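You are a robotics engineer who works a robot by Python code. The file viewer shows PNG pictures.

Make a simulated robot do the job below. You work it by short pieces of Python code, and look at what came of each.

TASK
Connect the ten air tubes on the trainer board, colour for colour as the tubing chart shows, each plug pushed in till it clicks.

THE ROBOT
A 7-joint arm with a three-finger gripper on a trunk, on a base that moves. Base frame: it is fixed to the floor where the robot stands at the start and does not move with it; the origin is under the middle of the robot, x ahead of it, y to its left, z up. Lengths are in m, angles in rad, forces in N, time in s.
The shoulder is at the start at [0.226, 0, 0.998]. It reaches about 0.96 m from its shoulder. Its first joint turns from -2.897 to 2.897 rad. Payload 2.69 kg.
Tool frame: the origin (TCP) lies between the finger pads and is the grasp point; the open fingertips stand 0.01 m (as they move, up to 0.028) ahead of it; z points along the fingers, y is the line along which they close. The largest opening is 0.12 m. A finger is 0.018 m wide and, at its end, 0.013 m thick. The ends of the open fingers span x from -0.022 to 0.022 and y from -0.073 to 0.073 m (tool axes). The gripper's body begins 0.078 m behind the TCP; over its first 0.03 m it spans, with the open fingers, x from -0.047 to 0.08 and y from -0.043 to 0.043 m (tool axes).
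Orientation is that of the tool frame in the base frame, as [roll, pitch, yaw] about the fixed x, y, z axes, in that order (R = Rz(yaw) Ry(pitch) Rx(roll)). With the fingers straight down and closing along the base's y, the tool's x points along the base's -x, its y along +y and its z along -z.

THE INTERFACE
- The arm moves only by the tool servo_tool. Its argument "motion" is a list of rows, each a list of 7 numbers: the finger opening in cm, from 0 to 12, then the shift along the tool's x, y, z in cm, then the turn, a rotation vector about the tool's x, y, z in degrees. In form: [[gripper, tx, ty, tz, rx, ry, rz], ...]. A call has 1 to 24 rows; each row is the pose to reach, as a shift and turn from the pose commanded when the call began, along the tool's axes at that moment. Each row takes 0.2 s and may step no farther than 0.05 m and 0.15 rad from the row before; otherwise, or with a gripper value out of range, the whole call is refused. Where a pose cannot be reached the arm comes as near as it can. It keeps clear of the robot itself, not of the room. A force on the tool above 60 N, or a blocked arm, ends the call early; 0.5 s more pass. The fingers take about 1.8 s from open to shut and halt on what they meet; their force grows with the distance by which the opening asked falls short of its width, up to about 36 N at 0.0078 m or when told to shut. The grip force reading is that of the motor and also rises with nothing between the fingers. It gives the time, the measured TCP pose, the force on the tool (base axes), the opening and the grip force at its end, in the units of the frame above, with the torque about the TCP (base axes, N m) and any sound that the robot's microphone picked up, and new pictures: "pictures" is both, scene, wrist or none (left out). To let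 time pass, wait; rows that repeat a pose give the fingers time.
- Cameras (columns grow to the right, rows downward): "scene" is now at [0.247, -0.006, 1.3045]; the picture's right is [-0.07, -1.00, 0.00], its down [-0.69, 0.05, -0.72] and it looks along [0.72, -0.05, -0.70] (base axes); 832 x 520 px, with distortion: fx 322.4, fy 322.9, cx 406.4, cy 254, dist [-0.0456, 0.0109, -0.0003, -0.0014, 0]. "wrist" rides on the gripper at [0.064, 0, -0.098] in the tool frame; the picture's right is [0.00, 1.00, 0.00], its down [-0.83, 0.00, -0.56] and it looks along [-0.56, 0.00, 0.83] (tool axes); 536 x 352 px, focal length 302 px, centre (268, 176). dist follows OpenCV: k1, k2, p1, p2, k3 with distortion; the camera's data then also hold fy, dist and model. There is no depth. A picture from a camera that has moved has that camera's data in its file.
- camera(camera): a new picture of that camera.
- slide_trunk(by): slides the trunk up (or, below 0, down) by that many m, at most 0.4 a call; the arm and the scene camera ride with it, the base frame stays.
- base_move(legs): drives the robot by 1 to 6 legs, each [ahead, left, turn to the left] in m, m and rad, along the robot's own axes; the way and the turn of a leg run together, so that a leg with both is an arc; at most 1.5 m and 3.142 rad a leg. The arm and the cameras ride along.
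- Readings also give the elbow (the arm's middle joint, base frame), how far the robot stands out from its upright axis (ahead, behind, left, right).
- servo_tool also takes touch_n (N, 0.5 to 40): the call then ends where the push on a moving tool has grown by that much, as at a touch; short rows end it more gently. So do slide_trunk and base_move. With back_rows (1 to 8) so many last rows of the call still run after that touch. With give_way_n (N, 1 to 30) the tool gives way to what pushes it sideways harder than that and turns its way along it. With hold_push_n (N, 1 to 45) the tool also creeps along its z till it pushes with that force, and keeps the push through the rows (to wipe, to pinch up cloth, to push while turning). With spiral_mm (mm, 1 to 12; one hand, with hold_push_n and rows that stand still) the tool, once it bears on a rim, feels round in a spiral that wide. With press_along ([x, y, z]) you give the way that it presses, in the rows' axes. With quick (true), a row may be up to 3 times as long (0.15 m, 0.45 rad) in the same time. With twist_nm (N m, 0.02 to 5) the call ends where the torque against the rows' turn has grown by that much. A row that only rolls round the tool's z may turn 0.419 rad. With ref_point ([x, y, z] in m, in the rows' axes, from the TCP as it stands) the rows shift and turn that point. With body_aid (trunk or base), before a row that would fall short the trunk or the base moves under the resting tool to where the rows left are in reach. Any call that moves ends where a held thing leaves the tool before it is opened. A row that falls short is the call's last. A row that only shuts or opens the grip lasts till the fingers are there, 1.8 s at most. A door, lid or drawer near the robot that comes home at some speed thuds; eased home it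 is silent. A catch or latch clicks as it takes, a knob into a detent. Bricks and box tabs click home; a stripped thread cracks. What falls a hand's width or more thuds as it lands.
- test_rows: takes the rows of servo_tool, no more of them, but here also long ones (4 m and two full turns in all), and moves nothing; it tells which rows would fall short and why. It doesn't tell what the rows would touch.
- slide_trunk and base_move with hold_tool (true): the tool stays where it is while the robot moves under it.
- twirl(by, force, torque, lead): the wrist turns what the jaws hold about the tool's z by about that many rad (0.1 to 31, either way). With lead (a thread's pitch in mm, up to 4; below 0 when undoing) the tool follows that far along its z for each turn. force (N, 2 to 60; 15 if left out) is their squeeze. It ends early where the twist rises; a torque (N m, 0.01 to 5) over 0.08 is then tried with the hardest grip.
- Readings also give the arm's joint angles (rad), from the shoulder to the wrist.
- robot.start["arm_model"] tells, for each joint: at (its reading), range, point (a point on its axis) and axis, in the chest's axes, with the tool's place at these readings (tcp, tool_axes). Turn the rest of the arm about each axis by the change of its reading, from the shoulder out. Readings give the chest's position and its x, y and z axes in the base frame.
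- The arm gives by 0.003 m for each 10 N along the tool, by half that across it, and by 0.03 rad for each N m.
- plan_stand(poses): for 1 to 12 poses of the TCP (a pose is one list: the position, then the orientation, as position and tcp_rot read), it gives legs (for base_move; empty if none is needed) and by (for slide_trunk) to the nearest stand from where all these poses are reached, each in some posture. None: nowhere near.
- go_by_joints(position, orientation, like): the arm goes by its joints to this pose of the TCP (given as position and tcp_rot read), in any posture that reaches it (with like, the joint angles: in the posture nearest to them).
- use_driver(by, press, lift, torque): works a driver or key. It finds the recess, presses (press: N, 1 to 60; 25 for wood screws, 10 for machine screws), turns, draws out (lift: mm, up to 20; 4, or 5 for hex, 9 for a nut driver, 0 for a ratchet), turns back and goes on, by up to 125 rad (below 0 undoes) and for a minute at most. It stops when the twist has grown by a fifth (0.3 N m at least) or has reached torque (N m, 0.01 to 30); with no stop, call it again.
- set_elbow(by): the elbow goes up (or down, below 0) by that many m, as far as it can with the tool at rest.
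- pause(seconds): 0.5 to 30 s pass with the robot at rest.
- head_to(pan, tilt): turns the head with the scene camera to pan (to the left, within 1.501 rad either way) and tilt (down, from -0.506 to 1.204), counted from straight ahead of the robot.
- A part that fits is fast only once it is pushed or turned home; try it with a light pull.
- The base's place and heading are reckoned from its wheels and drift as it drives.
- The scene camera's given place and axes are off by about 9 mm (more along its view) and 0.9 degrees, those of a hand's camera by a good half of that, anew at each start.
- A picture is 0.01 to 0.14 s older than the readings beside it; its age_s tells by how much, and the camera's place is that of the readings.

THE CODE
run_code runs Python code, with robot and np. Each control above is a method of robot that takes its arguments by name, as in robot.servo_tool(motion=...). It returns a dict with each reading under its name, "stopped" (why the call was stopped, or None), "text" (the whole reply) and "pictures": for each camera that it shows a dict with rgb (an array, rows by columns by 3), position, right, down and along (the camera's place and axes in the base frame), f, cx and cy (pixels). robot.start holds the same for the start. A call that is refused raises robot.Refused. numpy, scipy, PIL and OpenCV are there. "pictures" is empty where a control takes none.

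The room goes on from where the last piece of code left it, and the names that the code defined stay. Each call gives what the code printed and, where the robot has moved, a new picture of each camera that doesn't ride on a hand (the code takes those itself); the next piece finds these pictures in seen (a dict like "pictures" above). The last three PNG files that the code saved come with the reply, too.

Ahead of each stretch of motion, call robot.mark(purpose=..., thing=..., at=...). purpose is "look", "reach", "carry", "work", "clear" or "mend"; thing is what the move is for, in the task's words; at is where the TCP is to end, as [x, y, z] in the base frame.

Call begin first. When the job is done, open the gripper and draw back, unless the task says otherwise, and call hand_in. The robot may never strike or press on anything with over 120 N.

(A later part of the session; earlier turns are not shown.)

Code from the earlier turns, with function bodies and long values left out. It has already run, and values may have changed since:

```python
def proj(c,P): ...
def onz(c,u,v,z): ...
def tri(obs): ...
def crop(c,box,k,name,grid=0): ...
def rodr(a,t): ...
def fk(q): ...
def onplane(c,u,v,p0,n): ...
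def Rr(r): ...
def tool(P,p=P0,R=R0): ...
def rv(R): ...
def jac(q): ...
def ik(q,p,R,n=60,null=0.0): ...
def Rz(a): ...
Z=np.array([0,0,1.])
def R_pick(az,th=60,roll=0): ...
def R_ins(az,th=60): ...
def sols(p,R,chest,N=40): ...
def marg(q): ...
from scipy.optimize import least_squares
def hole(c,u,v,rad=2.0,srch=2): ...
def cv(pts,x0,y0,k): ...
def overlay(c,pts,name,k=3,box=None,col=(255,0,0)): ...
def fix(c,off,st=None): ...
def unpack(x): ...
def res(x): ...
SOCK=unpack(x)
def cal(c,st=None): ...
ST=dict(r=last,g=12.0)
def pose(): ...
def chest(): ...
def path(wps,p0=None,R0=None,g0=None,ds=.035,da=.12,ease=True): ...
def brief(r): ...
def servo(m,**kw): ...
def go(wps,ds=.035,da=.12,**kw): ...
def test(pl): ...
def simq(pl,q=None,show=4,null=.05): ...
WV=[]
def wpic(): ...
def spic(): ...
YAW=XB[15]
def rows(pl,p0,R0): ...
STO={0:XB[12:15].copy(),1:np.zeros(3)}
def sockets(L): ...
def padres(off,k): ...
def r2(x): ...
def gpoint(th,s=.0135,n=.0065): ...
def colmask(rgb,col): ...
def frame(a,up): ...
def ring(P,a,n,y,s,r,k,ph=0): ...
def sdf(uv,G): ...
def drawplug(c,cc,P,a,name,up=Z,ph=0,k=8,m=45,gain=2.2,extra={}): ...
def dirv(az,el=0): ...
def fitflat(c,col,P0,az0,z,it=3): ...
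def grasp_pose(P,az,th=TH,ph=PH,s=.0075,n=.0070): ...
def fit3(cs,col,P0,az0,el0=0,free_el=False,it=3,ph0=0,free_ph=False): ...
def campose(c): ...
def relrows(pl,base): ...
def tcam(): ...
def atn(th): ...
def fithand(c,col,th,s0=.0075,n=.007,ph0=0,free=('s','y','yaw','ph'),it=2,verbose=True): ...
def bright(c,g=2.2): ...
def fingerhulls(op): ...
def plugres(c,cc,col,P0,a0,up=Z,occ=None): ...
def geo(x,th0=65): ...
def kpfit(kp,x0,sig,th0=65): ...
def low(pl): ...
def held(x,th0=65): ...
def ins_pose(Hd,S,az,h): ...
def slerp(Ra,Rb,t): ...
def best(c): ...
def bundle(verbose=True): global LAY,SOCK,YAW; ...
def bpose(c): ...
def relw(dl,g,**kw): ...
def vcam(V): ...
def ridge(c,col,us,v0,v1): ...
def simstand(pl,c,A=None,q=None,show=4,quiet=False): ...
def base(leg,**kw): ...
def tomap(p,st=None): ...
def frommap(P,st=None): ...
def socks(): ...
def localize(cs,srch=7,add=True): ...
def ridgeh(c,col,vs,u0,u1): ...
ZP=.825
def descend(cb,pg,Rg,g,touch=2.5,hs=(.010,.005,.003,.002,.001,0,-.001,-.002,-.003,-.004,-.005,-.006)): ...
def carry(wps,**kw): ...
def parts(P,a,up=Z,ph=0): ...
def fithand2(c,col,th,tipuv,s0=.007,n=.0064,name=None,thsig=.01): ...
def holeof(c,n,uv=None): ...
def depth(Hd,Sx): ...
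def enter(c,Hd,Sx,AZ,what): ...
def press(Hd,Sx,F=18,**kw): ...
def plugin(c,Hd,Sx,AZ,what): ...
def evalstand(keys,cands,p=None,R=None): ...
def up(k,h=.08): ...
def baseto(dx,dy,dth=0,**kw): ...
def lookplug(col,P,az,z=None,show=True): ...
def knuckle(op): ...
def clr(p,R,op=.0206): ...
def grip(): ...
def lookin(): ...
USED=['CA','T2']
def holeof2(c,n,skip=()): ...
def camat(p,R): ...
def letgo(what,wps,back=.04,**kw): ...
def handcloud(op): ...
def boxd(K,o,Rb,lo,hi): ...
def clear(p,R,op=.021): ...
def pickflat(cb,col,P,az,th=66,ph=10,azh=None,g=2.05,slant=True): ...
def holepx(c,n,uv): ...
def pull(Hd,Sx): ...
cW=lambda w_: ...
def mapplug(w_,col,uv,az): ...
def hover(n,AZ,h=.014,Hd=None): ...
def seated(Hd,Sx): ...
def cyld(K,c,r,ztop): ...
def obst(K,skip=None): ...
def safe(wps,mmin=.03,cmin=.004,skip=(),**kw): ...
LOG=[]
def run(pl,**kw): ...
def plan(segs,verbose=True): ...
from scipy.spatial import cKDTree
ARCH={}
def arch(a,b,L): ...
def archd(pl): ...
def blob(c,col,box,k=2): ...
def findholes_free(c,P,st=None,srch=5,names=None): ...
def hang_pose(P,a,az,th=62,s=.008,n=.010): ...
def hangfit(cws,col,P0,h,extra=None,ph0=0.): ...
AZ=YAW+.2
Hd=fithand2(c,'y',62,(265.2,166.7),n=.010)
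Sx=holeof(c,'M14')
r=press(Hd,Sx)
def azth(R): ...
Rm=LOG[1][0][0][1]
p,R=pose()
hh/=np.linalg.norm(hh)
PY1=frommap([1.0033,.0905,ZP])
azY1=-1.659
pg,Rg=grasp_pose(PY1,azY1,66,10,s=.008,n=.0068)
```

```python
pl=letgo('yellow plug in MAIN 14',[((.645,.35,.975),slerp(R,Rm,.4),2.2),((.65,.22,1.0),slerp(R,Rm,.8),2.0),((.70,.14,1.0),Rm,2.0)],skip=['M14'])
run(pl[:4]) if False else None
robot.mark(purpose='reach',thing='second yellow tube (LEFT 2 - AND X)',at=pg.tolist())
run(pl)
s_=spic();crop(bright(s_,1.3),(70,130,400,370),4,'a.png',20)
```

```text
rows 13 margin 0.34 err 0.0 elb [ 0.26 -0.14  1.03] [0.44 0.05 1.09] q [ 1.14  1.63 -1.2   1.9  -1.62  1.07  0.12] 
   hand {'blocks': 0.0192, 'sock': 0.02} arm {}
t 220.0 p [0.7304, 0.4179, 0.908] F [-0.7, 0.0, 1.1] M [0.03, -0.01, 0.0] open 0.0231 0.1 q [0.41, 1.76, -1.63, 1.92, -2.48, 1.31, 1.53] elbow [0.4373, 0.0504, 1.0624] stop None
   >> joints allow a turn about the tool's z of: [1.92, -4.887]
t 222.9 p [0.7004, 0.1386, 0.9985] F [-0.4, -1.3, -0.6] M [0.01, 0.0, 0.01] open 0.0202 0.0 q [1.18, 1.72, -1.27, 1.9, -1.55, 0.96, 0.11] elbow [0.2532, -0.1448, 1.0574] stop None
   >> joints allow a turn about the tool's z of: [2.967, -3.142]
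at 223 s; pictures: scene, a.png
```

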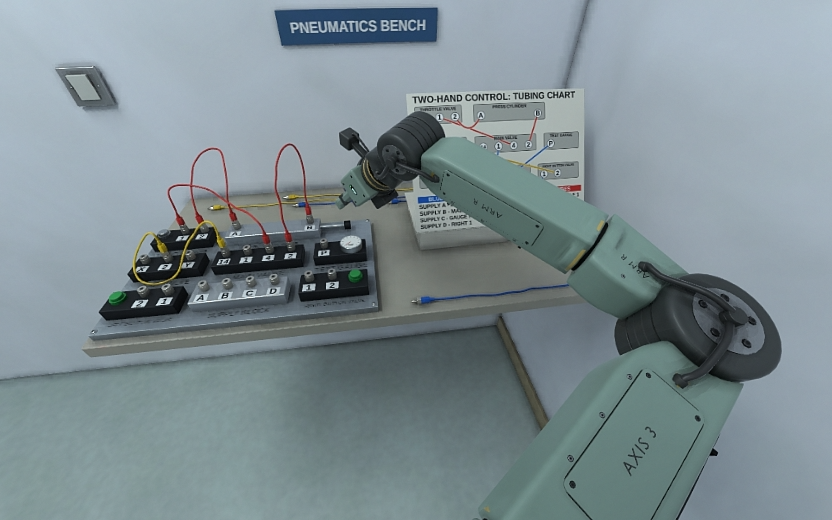

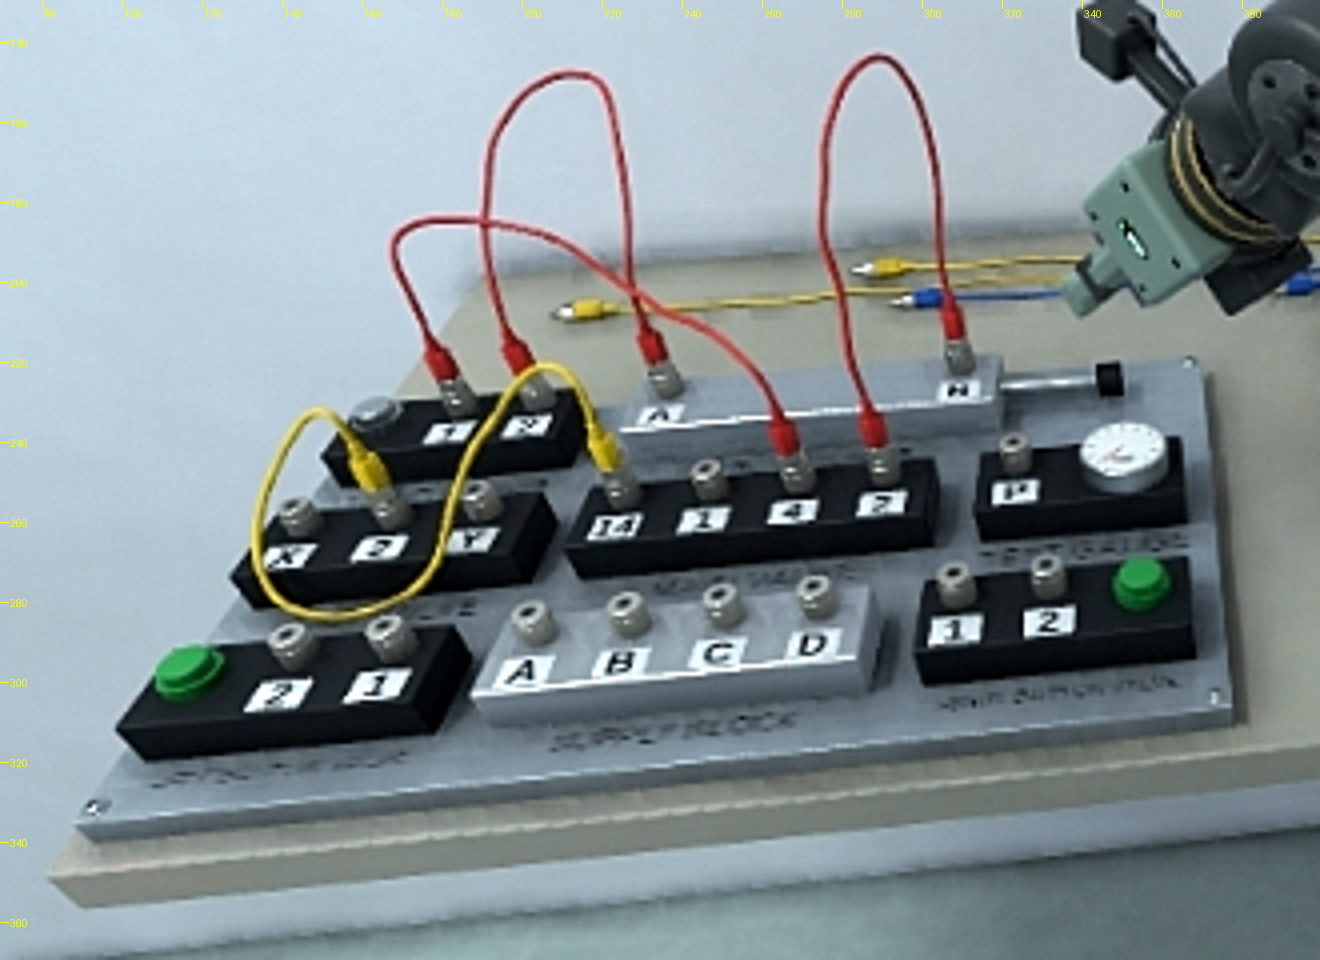

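```python
sA=s_
robot.mark(purpose='reach',thing='second yellow tube (LEFT 2 - AND X)',at=pg.tolist())
r=baseto(.21,0)
s_=spic();sB=s_;c=wpic()
localize([s_,c])
crop(bright(s_,1.3),(0,160,360,460),3.6,'a.png',20);crop(c,(0,0,536,352),2.5,'b.png',20)
```

```text
t 224.8 p [0.9134, 0.1392, 0.9979] F [0.6, 0.0, 0.2] M [-0.03, 0.04, 0.0] open 0.0202 0.0 q [1.18, 1.72, -1.27, 1.9, -1.55, 0.96, 0.12] elbow [0.4634, -0.1398, 1.0603] stop None
[0.097, 0.199, -0.069] [0.2209, 0.1916, 0.9975]
stand 6 [-0.0011  0.0053  0.0056] n [['L2', 'L1', 'A', 'B', 'C', 'D', 'R1', 'R2', 'X', 'Y', 'M1', 'P']] rms 0.1 max 0.2
at 225 s; pictures: scene, a.png, b.png
```

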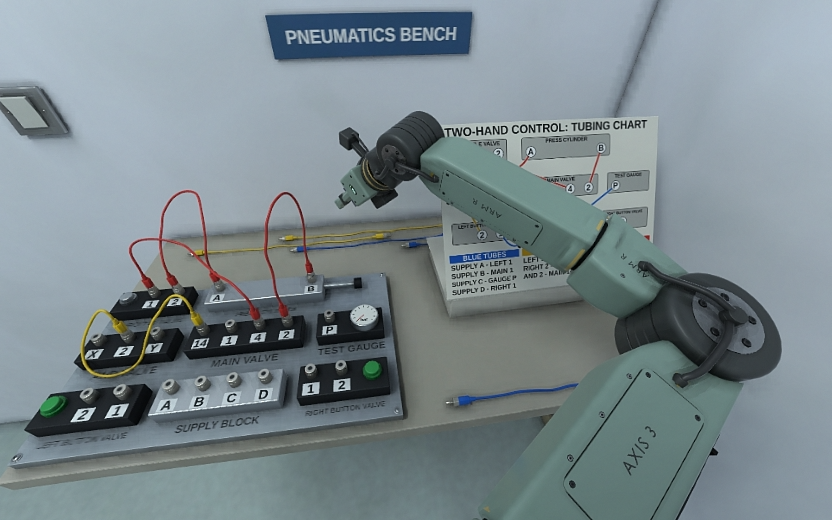

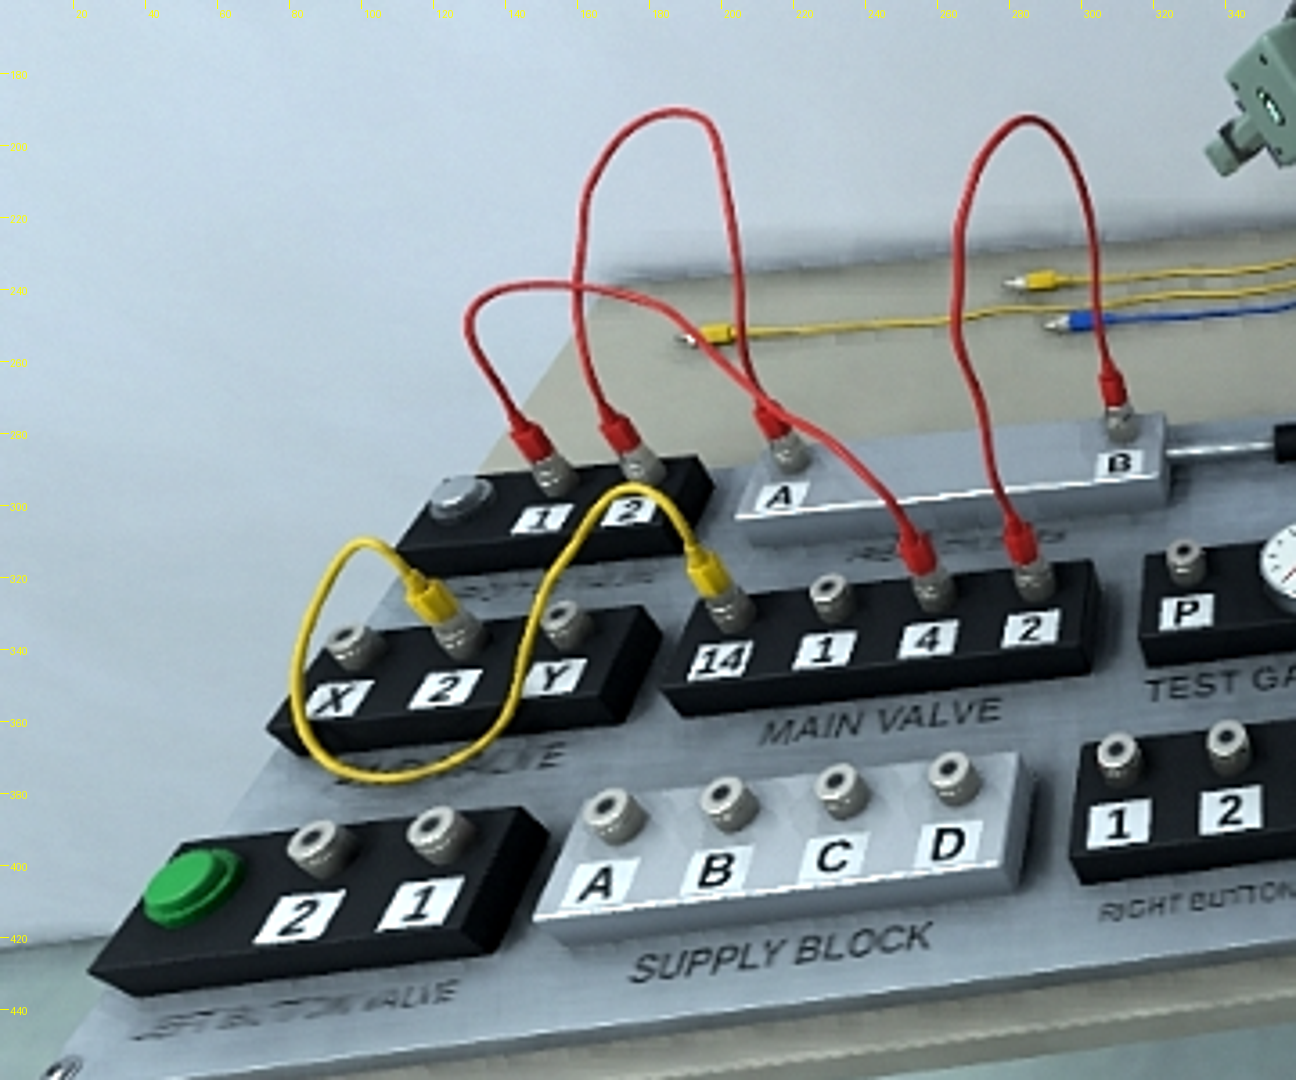

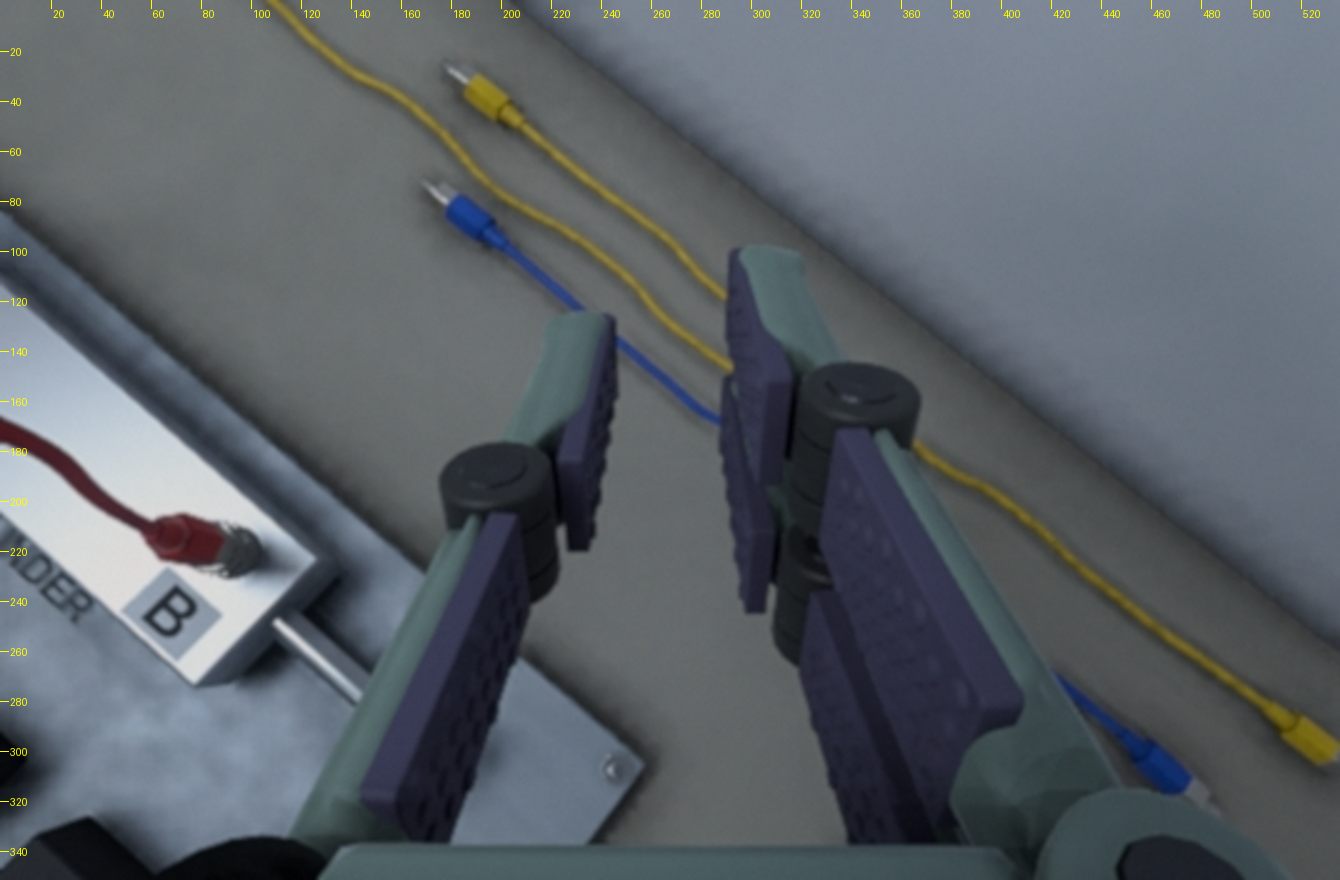

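```python
from scipy.interpolate import CubicSpline
def calst(c): return cal(c if 'dist' in c else best(c),STO[c.get('stand',ST['stand'])])
def dens(uv,n=300):
    uv=np.array(uv,float);t=np.r_[0,np.cumsum(np.linalg.norm(np.diff(uv,axis=0),axis=1))];return CubicSpline(t,uv)(np.linspace(0,t[-1],n))
def curve3(views,A,B,L,z0,N=24):
    """views: (camera in map frame, pixel polyline); first view is complete and gives the start"""
    c0,u0=views[0];U=dens(u0,N);X=np.array([onz(c0,*u,z0) for u in U]);X[0]=A;X[-1]=B
    D=[(cc,dens(u,40)) for cc,u in views]
    def F(x):
        X=x.reshape(-1,3);Y=CubicSpline(np.arange(N),X)(np.linspace(0,N-1,400));r=[]
        for cc,u in D: r.append(cKDTree(proj(cc,Y)).query(u)[0]*(1 if 'dist' in cc else .4))
        sg=np.linalg.norm(np.diff(X,axis=0),axis=1)
        return np.concatenate(r+[(sg-L/(N-1))*500,np.diff(X,2,axis=0).ravel()*120,(X[0]-A)*2000,(X[-1]-B)*2000])
    f=least_squares(F,X.ravel(),x_scale=.003,max_nfev=60);X=f.x.reshape(-1,3);print('rms',np.sqrt((f.fun**2).mean()).round(2),'len',np.linalg.norm(np.diff(X,axis=0),axis=1).sum().round(3));return X
uB=np.array([(408,578),(390,555),(362,541),(330,565),(305,620),(296,675),(308,735),(345,770),(390,779),(450,763),(500,725),(522,670),(545,590),(585,520),(630,488),(670,505),(697,548)])/3.6+[0,160]-.5
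uA=np.array([(355,448),(340,425),(315,410),(285,435),(263,485),(255,540),(268,585),(298,610),(340,618),(390,603),(430,572),(448,520),(468,450),(500,395),(540,366),(575,385),(597,425)])/4+[70,130]-.5
cW=WV[-2];print(cW['r']['position'])
uW=np.array([(0,535),(90,558),(180,545),(245,505),(275,410),(310,300),(360,215),(430,155),(500,85),(565,68),(640,110),(678,190),(678,270)])/2.5-.5
cW=[w for w in WV if abs(w['r']['clock']-216.7)<.1][-1]
YL=curve3([(calst(sB),uB),(calst(sA),uA)],SOCK['A2']+Z*.036,SOCK['M14']+Z*.036,.395,.92)
print(YL.round(3));print(SOCK['X'],SOCK['Y'])
```

```text
[0.73, 0.4174, 0.9065]
rms 0.45 len 0.394
[[0.767 0.547 0.913]
 [0.776 0.556 0.924]
 [0.783 0.571 0.923]
 [0.78  0.584 0.914]
 [0.771 0.594 0.902]
 [0.759 0.6   0.891]
 [0.747 0.603 0.879]
 [0.734 0.602 0.866]
 [0.723 0.594 0.853]
 [0.716 0.581 0.844]
 [0.714 0.564 0.84 ]
 [0.716 0.547 0.843]
 [0.718 0.532 0.849]
 [0.723 0.519 0.858]
 [0.731 0.51  0.871]
 [0.741 0.503 0.883]
 [0.752 0.497 0.895]
 [0.761 0.489 0.907]
 [0.769 0.478 0.918]
 [0.773 0.466 0.929]
 [0.773 0.452 0.938]
 [0.768 0.437 0.94 ]
 [0.762 0.426 0.928]
 [0.756 0.425 0.913]]
[0.7714 0.5952 0.8775] [0.7625 0.5005 0.8775]
at 225 s; pictures: none, as the robot has not moved
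```

```python
cW.setdefault('stand',5);print(cW['stand'])
YL=curve3([(calst(sB),uB),(calst(sA),uA),(calst(cW),uW[:7])],SOCK['A2']+Z*.036,SOCK['M14']+Z*.036,.395,.92)
print(YL.round(3))
print(calst(sB)['position'],cal(sB)['position'],STO)
```

```text
5
rms 0.47 len 0.398
[[0.767 0.547 0.913]
 [0.775 0.556 0.926]
 [0.781 0.571 0.924]
 [0.778 0.584 0.914]
 [0.771 0.594 0.902]
 [0.759 0.6   0.891]
 [0.747 0.603 0.879]
 [0.734 0.602 0.866]
 [0.723 0.595 0.854]
 [0.716 0.582 0.845]
 [0.713 0.566 0.842]
 [0.715 0.548 0.843]
 [0.719 0.533 0.847]
 [0.722 0.52  0.857]
 [0.722 0.51  0.869]
 [0.724 0.502 0.882]
 [0.739 0.498 0.892]
 [0.756 0.493 0.902]
 [0.767 0.484 0.913]
 [0.77  0.472 0.924]
 [0.773 0.458 0.935]
 [0.772 0.441 0.938]
 [0.766 0.429 0.927]
 [0.756 0.425 0.913]]
[0.3536 0.163  1.311 ] [0.3536 0.1597 1.311 ] {0: array([ 0.0025,  0.0006, -0.0046]), 1: array([0., 0., 0.]), 2: array([0.0006, 0.0004, 0.0013]), 3: array([ 0.0004,  0.0035, -0.0011]), 4: array([0.0007, 0.0037, 0.0025]), 5: array([0.0002, 0.0041, 0.0041]), 6: array([-0.0011,  0.0053,  0.0056])}
at 225 s; pictures: none, as the robot has not moved
```

```python
ARCH['A2-M14']=YL
PY1=frommap([1.0033,.0905,ZP]);azY1=-1.659-STO[6][2]
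pg,Rg=grasp_pose(PY1,azY1,66,10,s=.008,n=.0068)
pl=safe([((.97,.125,.985),slerp(Rm,Rg,.6),2.0),(pg+Z*.07,Rg,2.0),(pg+Z*.022,Rg,2.0)],skip=[])
print(archd(pl))
robot.mark(purpose='reach',thing='second yellow tube (LEFT 2 - AND X)',at=pg.tolist())
run(pl);cb,P,az=lookplug('y',PY1,azY1)
```

```text
rows 16 margin 0.25 err 0.0 elb [ 0.47 -0.14  1.06] [0.64 0.04 1.12] q [ 0.47  1.82 -1.72  1.07 -1.72  1.66 -0.95] 
   hand {'table': 0.0225} arm {'chart': 0.058}
{'T2-CA': 0.202, 'T1-M4': 0.224, 'CB-M2': 0.09, 'A2-M14': 0.293}
t 228.4 p [0.9999, 0.083, 0.8729] F [0.4, 0.0, -0.2] M [-0.02, 0.01, 0.0] open 0.0202 0.0 q [0.46, 1.84, -1.76, 1.07, -1.69, 1.64, -0.95] elbow [0.6399, 0.0346, 1.0859] stop None
   >> joints allow a turn about the tool's z of: [4.014, -1.92]
plug [1.003  0.0839 0.825 ] -1.665 e 0.063
at 228 s; pictures: scene, a.png, b.png
```

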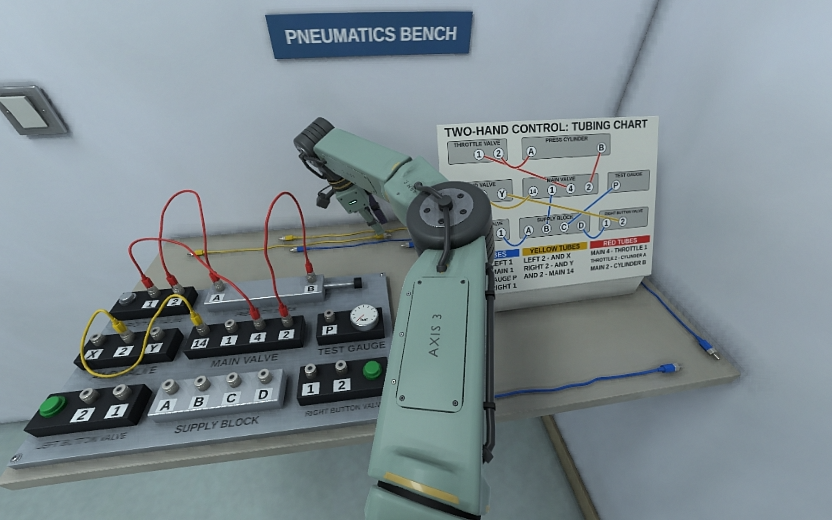

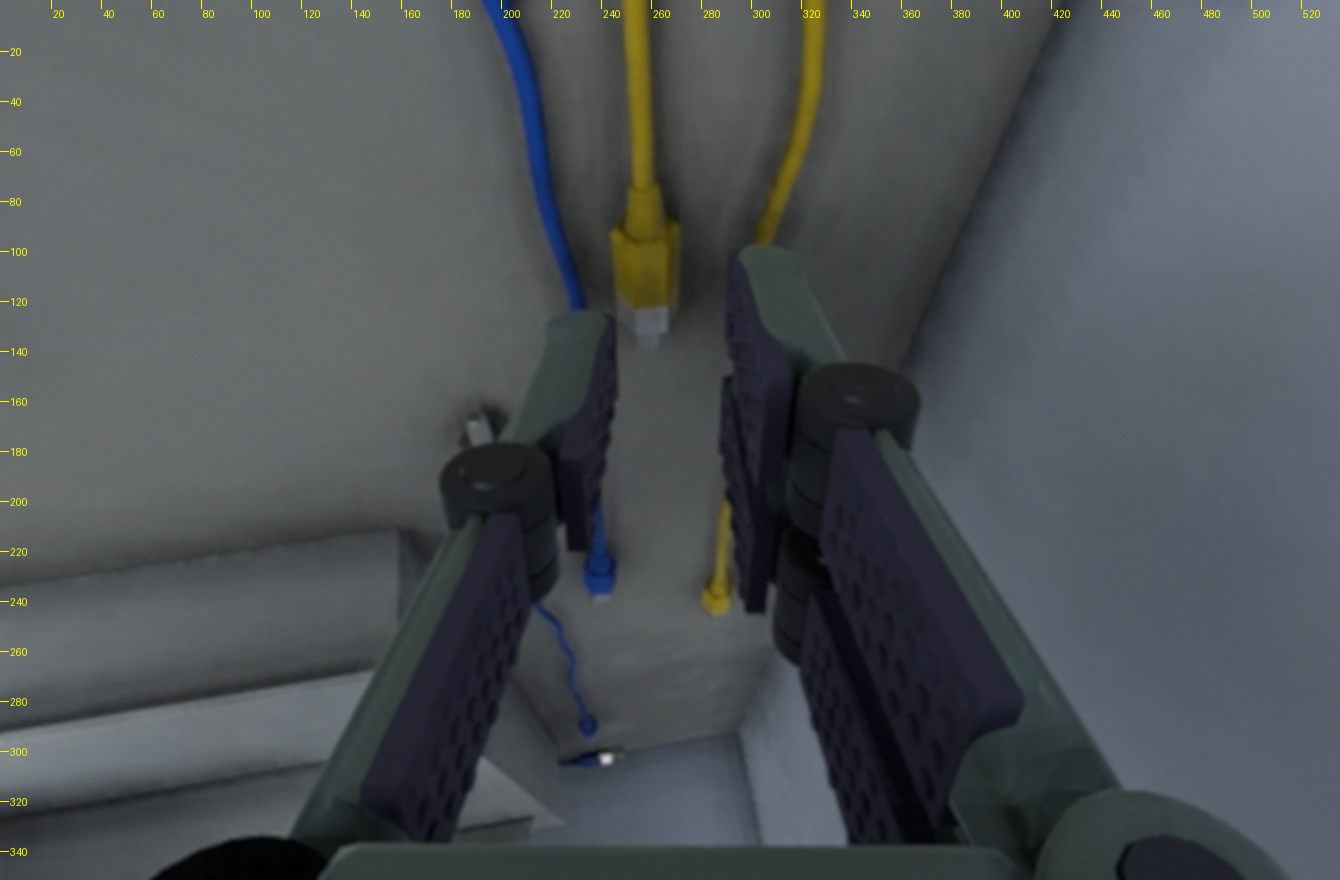

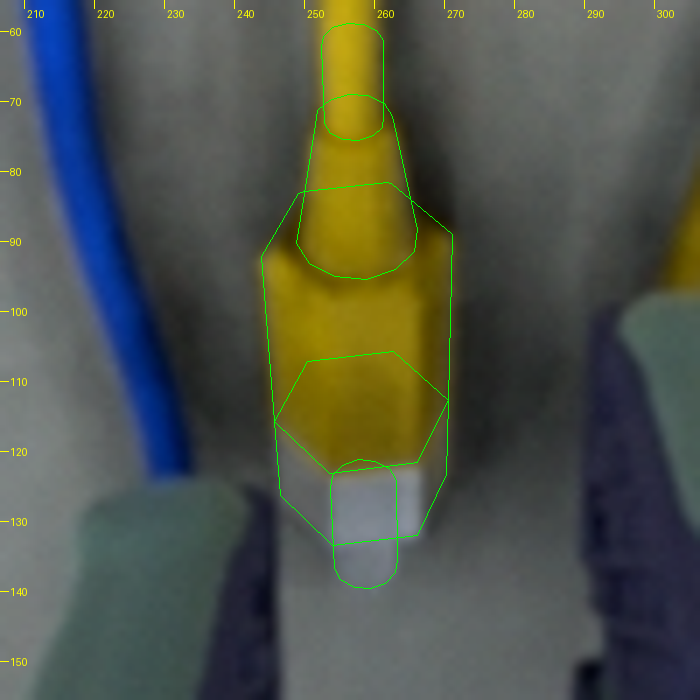

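```python
cc=cal(cb);d=dirv(az);lf=np.cross(Z,d)
for nm,uv in [('blue',(216,70)),('blue',(222,95)),('blue',(227,110)),('blue',(231,123)),('blue',(239,205)),('y2',(316,60)),('y2',(305,97)),('y2',(289,205))]:
    X=onz(cc,*uv,.8212);print(nm,((X-P)@d).round(4),((X-P)@lf).round(4))
cm=calst(cb)
for nm,uv,z in [('B1r rear',(239,228),.825),('B1r tube',(238.5,205),.821),('Y2r rear',(286,238),.825),('B2l tip',(190,167),.825),('B2r rear',(234.5,289),.825),('B2 tube',(229,272),.821),('B2 tube',(224,252),.821),('B2 tube',(214,242),.821),('B4 back rear',(232,303.5),.825),('B4 back tip',(250,302),.825),('corner',(295,293),.819),('foot',(186,220),.819),('foot2',(222,300),.819)]:
    print(nm,onz(cm,*uv,z).round(4))
pg,Rg=grasp_pose(P+.005*d,az,66,10,s=.0130,n=.0068)
for g in (.0205,.017):
    K=pg+handcloud(g)@Rg.T;K=K[K[:,2]<.826];print(g,[(round((k-P)@d,4),round((k-P)@lf,4),round(k[2]-.819,4)) for k in K if k[2]<.8235])
cBack=cb
```

```text
blue -0.0109 -0.0186
blue 0.0046 -0.0177
blue 0.0155 -0.0163
blue 0.026 -0.0152
blue 0.1292 -0.0181
y2 -0.0106 0.0291
y2 0.0126 0.0264
y2 0.1441 0.0267
B1r rear [ 0.9672 -0.076   0.825 ]
B1r tube [ 0.9738 -0.0359  0.821 ]
Y2r rear [ 1.0118 -0.1294  0.825 ]
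B2l tip [0.9538 0.0374 0.825 ]
B2r rear [ 0.9184 -0.3296  0.825 ]
B2 tube [ 0.9274 -0.2357  0.821 ]
B2 tube [ 0.9383 -0.1477  0.821 ]
B2 tube [ 0.9352 -0.1102  0.821 ]
B4 back rear [ 0.8915 -0.454   0.825 ]
B4 back tip [ 0.9255 -0.4767  0.825 ]
corner [ 1.0227 -0.5107  0.819 ]
foot [ 0.9242 -0.0495  0.819 ]
foot2 [ 0.8763 -0.4312  0.819 ]
0.0205 [(np.float64(-0.008), np.float64(0.0113), np.float64(0.0011)), (np.float64(-0.008), np.float64(0.0177), np.float64(0.0022)), (np.float64(-0.008), np.float64(0.0241), np.float64(0.0033)), (np.float64(0.0121), np.float64(-0.0233), np.float64(0.0041)), (np.float64(0.0039), np.float64(-0.0098), np.float64(0.0027)), (np.float64(0.0039), np.float64(-0.0162), np.float64(0.0016)), (np.float64(0.0039), np.float64(-0.0226), np.float64(0.0005))]
0.017 [(np.float64(0.0002), np.float64(0.0089), np.float64(0.0044)), (np.float64(-0.008), np.float64(0.0096), np.float64(0.0008)), (np.float64(-0.008), np.float64(0.016), np.float64(0.0019)), (np.float64(-0.008), np.float64(0.0224), np.float64(0.003)), (np.float64(0.0121), np.float64(-0.0215), np.float64(0.0044)), (np.float64(0.0039), np.float64(-0.0081), np.float64(0.003)), (np.float64(0.0039), np.float64(-0.0145), np.float64(0.0019)), (np.float64(0.0039), np.float64(-0.0209), np.float64(0.0008))]
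at 228 s; pictures: none, as the robot has not moved
```

```python
def pickside(cb,col,P,az,lat,th=66,ph=10,g=1.6):
    d=dirv(az);lf=np.cross(Z,d);pg,Rg=grasp_pose(P+.005*d,az,th,ph,s=.0130,n=.0068)
    pl=[(pg+Z*h+lf*lat*f,Rg,g) for h,f in[(.014,0),(.009,.1),(.006,.5),(.005,1),(.004,1)]+[(h,1) for h in(.0028,.0015,.0005,-.0005,-.0015,-.0025,-.0035,-.0045,-.0055)]]
    r=servo(rows(pl,*campose(cb)),touch_n=2.5);dz=r['position'][2]-pg[2];print('touch dz',round(dz,4))
    c=wpic();x,g_=fithand(c,col,th,s0=.008,n=.0066,ph0=-.15);crop(bright(c,1.6),(208,70,328,190),7,'c.png',10)
    if not r['stopped'] or abs(dz)>.002 or not .0055<x['s']<.0105 or abs(x['y'])>.0045: raise RuntimeError('look first')
    return grip()
robot.mark(purpose='reach',thing='second yellow tube (LEFT 2 - AND X)',at=pg.tolist())
c=pickside(cb,'y',P,az,.006)
```

```text
t 230.3 p [1.0033, 0.084, 0.8592] F [0.4, -0.3, -0.2] M [-0.01, -0.02, 0.02] open 0.0152 0.0 q [0.45, 1.82, -1.77, 1.06, -1.7, 1.62, -0.94] elbow [0.6429, 0.0377, 1.0765] stop stopped in row 6: the force on the tool changed by as much as was asked; the commanded pose now lies on the row's line, as far along as the tool got
   >> joints allow a turn about the tool's z of: [4.014, -1.92]
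   >> stopped in row 6: the force on the tool changed by as much as was asked; the commanded pose now lies on the row's line, as far along as the tool got
touch dz 0.0069
{'s': 2.631, 'y': -2.836, 'yaw': -0.414, 'ph': -19.239, 'n': 6.6, 'th': 66.005, 'e': 0.141}
Traceback (most recent call last):
  File "code110", line 9, in <module>
    c=pickside(cb,'y',P,az,.006)
  File "code110", line 6, in pickside
    if not r['stopped'] or abs(dz)>.002 or not .0055<x['s']<.0105 or abs(x['y'])>.0045: raise RuntimeError('look first')
                                                                                        ^^^^^^^^^^^^^^^^^^^^^^^^^^^^^^^^
RuntimeError: look first
at 230 s; pictures: scene, c.png
```

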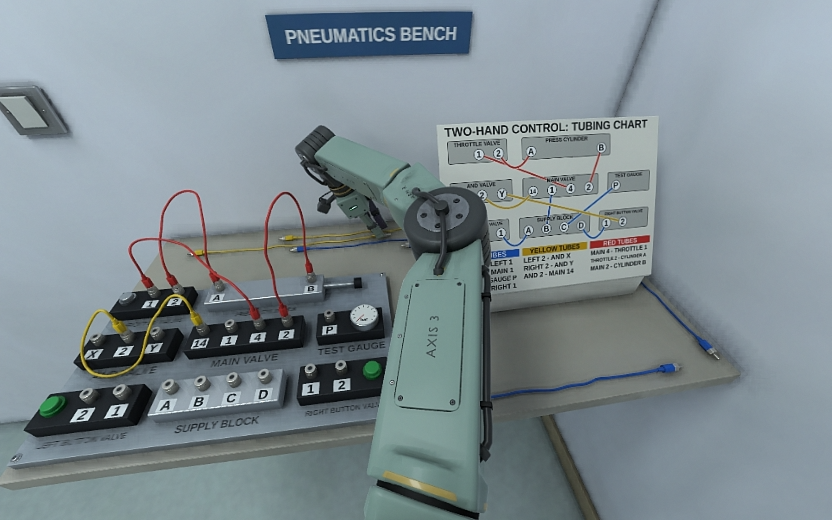

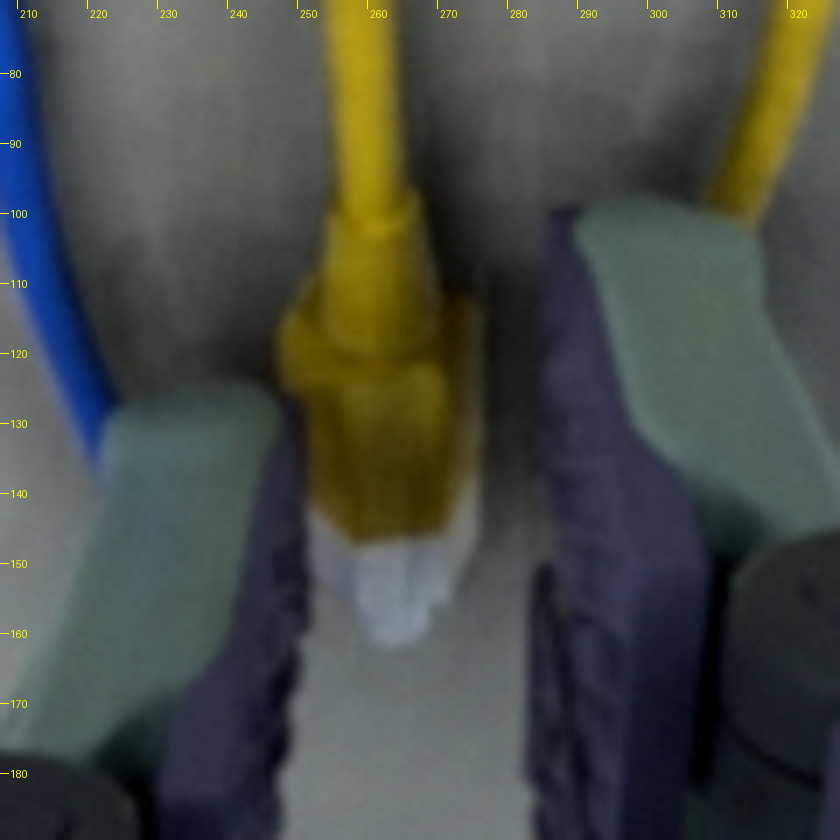

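```python
cb2,P2,az2=lookplug('y',P,az);p,R=pose();d=dirv(az);lf=np.cross(Z,d);cc=cal(cb2)
print('plug moved',((P2-P)@d).round(4),((P2-P)@lf).round(4),'hand',((p-pg)@d).round(4),((p-pg)@lf).round(4),(p-pg)[2].round(4),'cam pose',(campose(cb2)[0]-pg).round(4))
for nm,uv in [('blue',(209,95)),('blue',(214,115)),('blue',(220,130)),('y2',(320,78)),('y2',(313,98))]:
    X=onz(cc,*uv,.8212);print(nm,((X-P)@d).round(4),((X-P)@lf).round(4))
K=p+handcloud(.0152)@R.T;print([(round(float((k-P)@d),4),round(float((k-P)@lf),4),round(float(k[2]-.819),4)) for k in K if k[2]<.833])
```

```text
plug [1.0059 0.0824 0.825 ] -1.65 e 0.087
plug moved 0.0012 0.003 hand -0.0008 0.0051 0.0069 cam pose [0.0049 0.0001 0.0069]
blue -0.0104 -0.0196
blue 0.0023 -0.0192
blue 0.0135 -0.0177
y2 -0.013 0.0305
y2 -0.0012 0.0289
[(-0.0006, 0.0131, 0.0111), (-0.0006, 0.0195, 0.0122), (-0.0006, 0.0259, 0.0134), (-0.0088, 0.0137, 0.0075), (-0.0089, 0.0201, 0.0086), (-0.0089, 0.0265, 0.0097), (0.0113, -0.0028, 0.0137), (0.0113, -0.0092, 0.0126), (0.0113, -0.0156, 0.0115), (0.0031, -0.0021, 0.0101), (0.0031, -0.0085, 0.009), (0.0031, -0.0149, 0.0078)]
at 230 s; pictures: a.png, b.png
```

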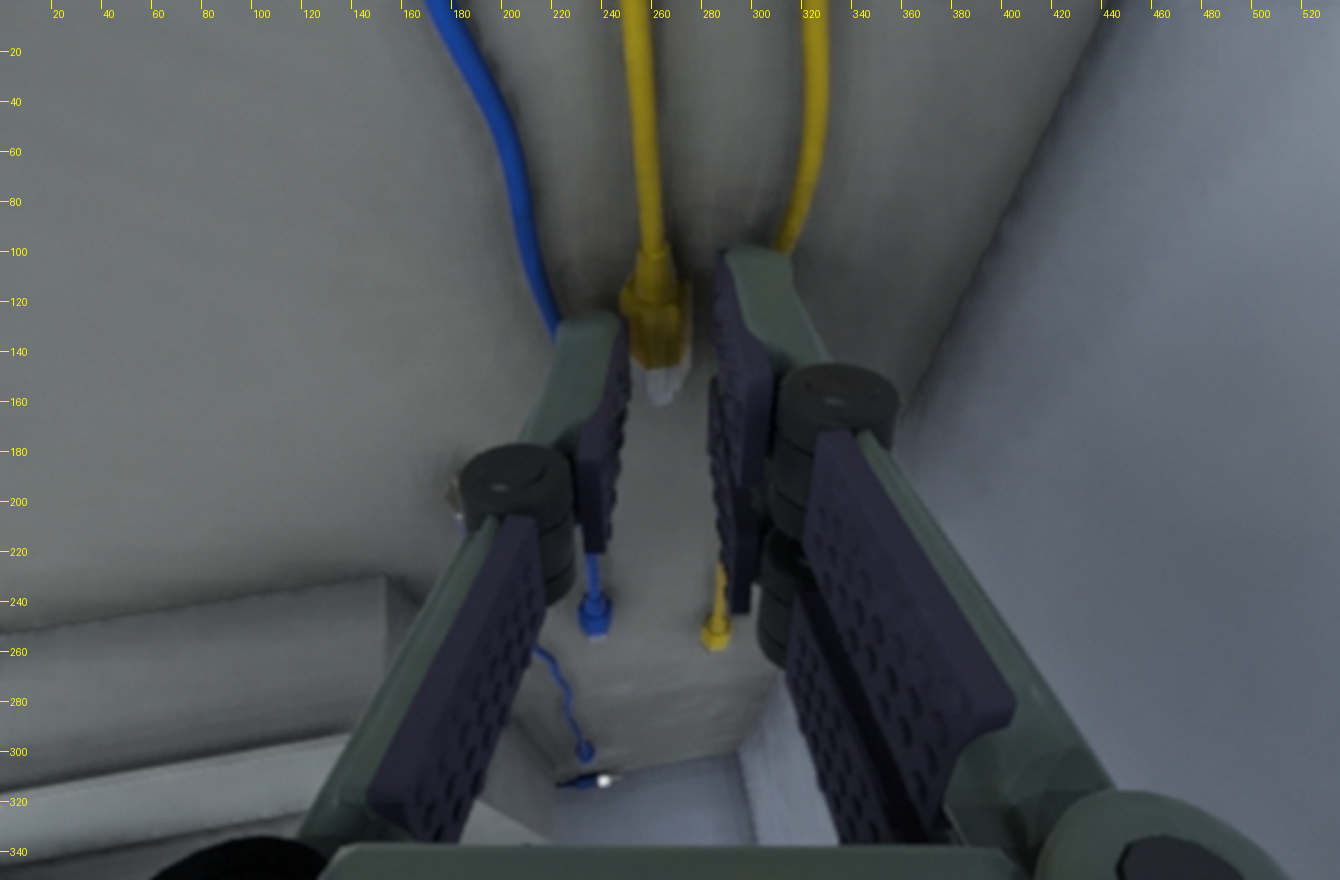

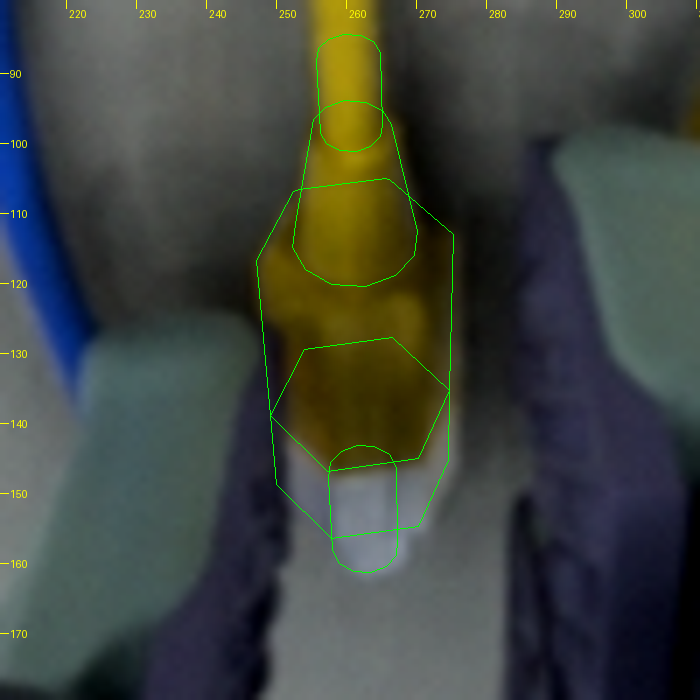

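```python
pg2,Rg2=grasp_pose(P2+.005*d,az,66,10,s=.0130,n=.0068);pg2=pg2-lf*.0002
print((pg2-p).round(4))
robot.mark(purpose='reach',thing='second yellow tube (LEFT 2 - AND X)',at=pg2.tolist())
pl=[(pg2+Z*h,Rg2,1.6) for h in(.0065,.005,.0035,.002,.0007,-.0005,-.0015,-.0025,-.0035,-.0045)]
r=servo(rows(pl,*campose(cb2)),touch_n=3);dz=r['position'][2]-pg2[2];print('touch dz',round(dz,4))
c=wpic();x,g_=fithand(c,'y',66,s0=.008,n=.0066,ph0=-.15);crop(bright(c,1.6),(208,70,328,190),7,'b.png',10)
if r['stopped'] and abs(dz)<.002 and .0055<x['s']<.0105: c=grip()
```

```text
[-0.0025 -0.0018 -0.0069]
t 232.4 p [1.0014, 0.0818, 0.8527] F [0.0, 0.6, 0.9] M [0.03, -0.02, 0.02] open 0.0152 0.0 q [0.46, 1.81, -1.78, 1.07, -1.7, 1.61, -0.93] elbow [0.6433, 0.0342, 1.0773] stop stopped in row 8: the force on the tool changed by as much as was asked; the commanded pose now lies on the row's line, as far along as the tool got
   >> joints allow a turn about the tool's z of: [4.014, -2.094]
   >> stopped in row 8: the force on the tool changed by as much as was asked; the commanded pose now lies on the row's line, as far along as the tool got
touch dz 0.0004
{'s': 7.12, 'y': -0.145, 'yaw': 0.266, 'ph': -13.038, 'n': 6.6, 'th': 66.005, 'e': 0.09}
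t 233.2 p [1.0014, 0.0819, 0.8526] F [-0.7, -0.3, -1.1] M [-0.01, 0.02, -0.03] open 0.0135 32.6 q [0.46, 1.81, -1.78, 1.07, -1.7, 1.62, -0.93] elbow [0.6429, 0.0365, 1.0749] stop None
   >> mean force: [-0.09, 0.17, -0.18]
   >> joints allow a turn about the tool's z of: [4.014, -2.094]
at 233 s; pictures: scene, b.png, c.png
```

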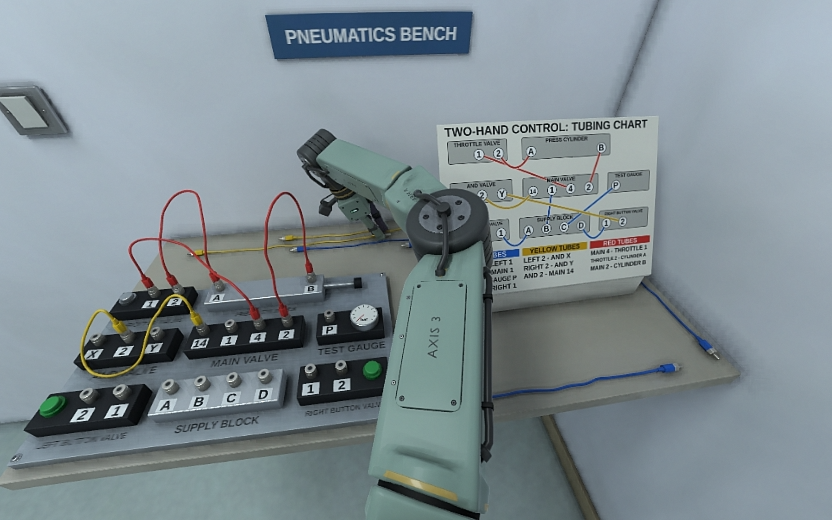

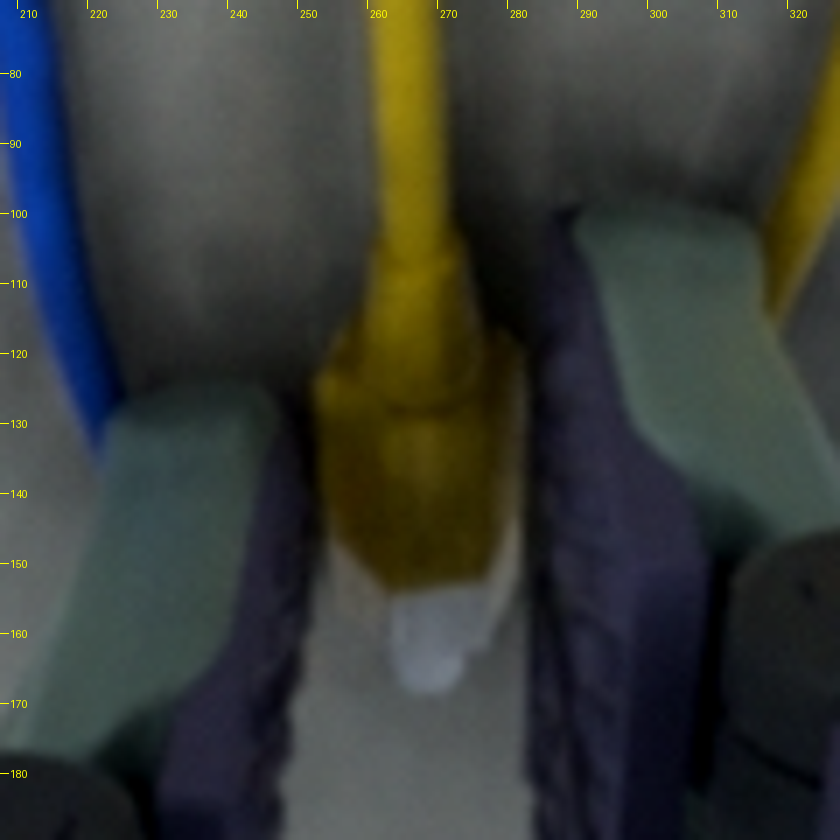

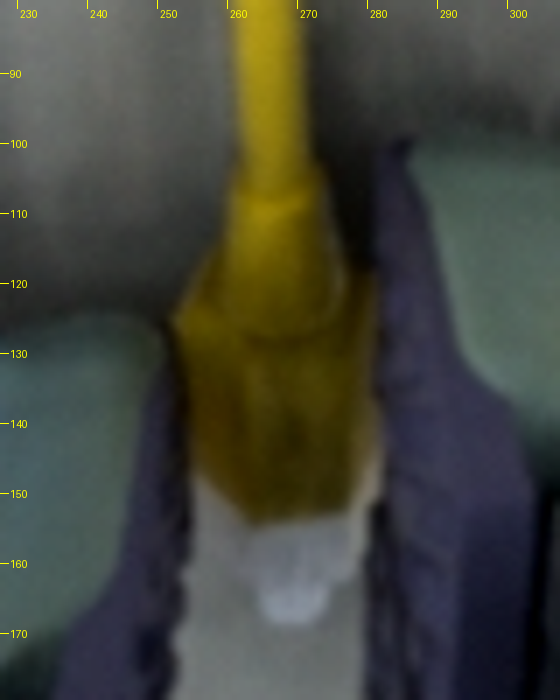

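```python
p,R=pose();Rl=R_ins(.45,66)
pl=safe([(p+Z*.05,R,0),((.99,.085,1.02),slerp(R,Rl,.25),0),((.955,.078,1.14),slerp(R,Rl,.65),0),((.89,.065,1.22),slerp(R,Rl,.95),0),((.83,.06,1.26),Rl,0)],cmin=-.002)
print(archd(pl))
robot.mark(purpose='carry',thing='second yellow tube, to AND X',at=hover('X',YAW+.4)[0].tolist())
run(pl);s_=spic();crop(bright(s_,1.3),(220,60,520,330),4,'a.png',20)
```

```text
rows 20 margin 0.21 err 0.0 elb [ 0.43 -0.15  1.08] [0.64 0.04 1.14] q [ 1.26  1.74 -0.69  1.71 -1.35  1.25  0.14] 
   hand {'table': 0.0173} arm {'chart': 0.058}
{'T2-CA': 0.204, 'T1-M4': 0.226, 'CB-M2': 0.101, 'A2-M14': 0.294}
t 237.7 p [0.8292, 0.0583, 1.2594] F [0.3, 0.2, -0.5] M [-0.05, 0.0, -0.04] open 0.0124 35.6 q [1.32, 1.79, -0.75, 1.71, -1.26, 1.17, 0.11] elbow [0.4062, -0.1522, 1.1] stop None
   >> joints allow a turn about the tool's z of: [1.92, -3.142]
at 238 s; pictures: scene, a.png
```

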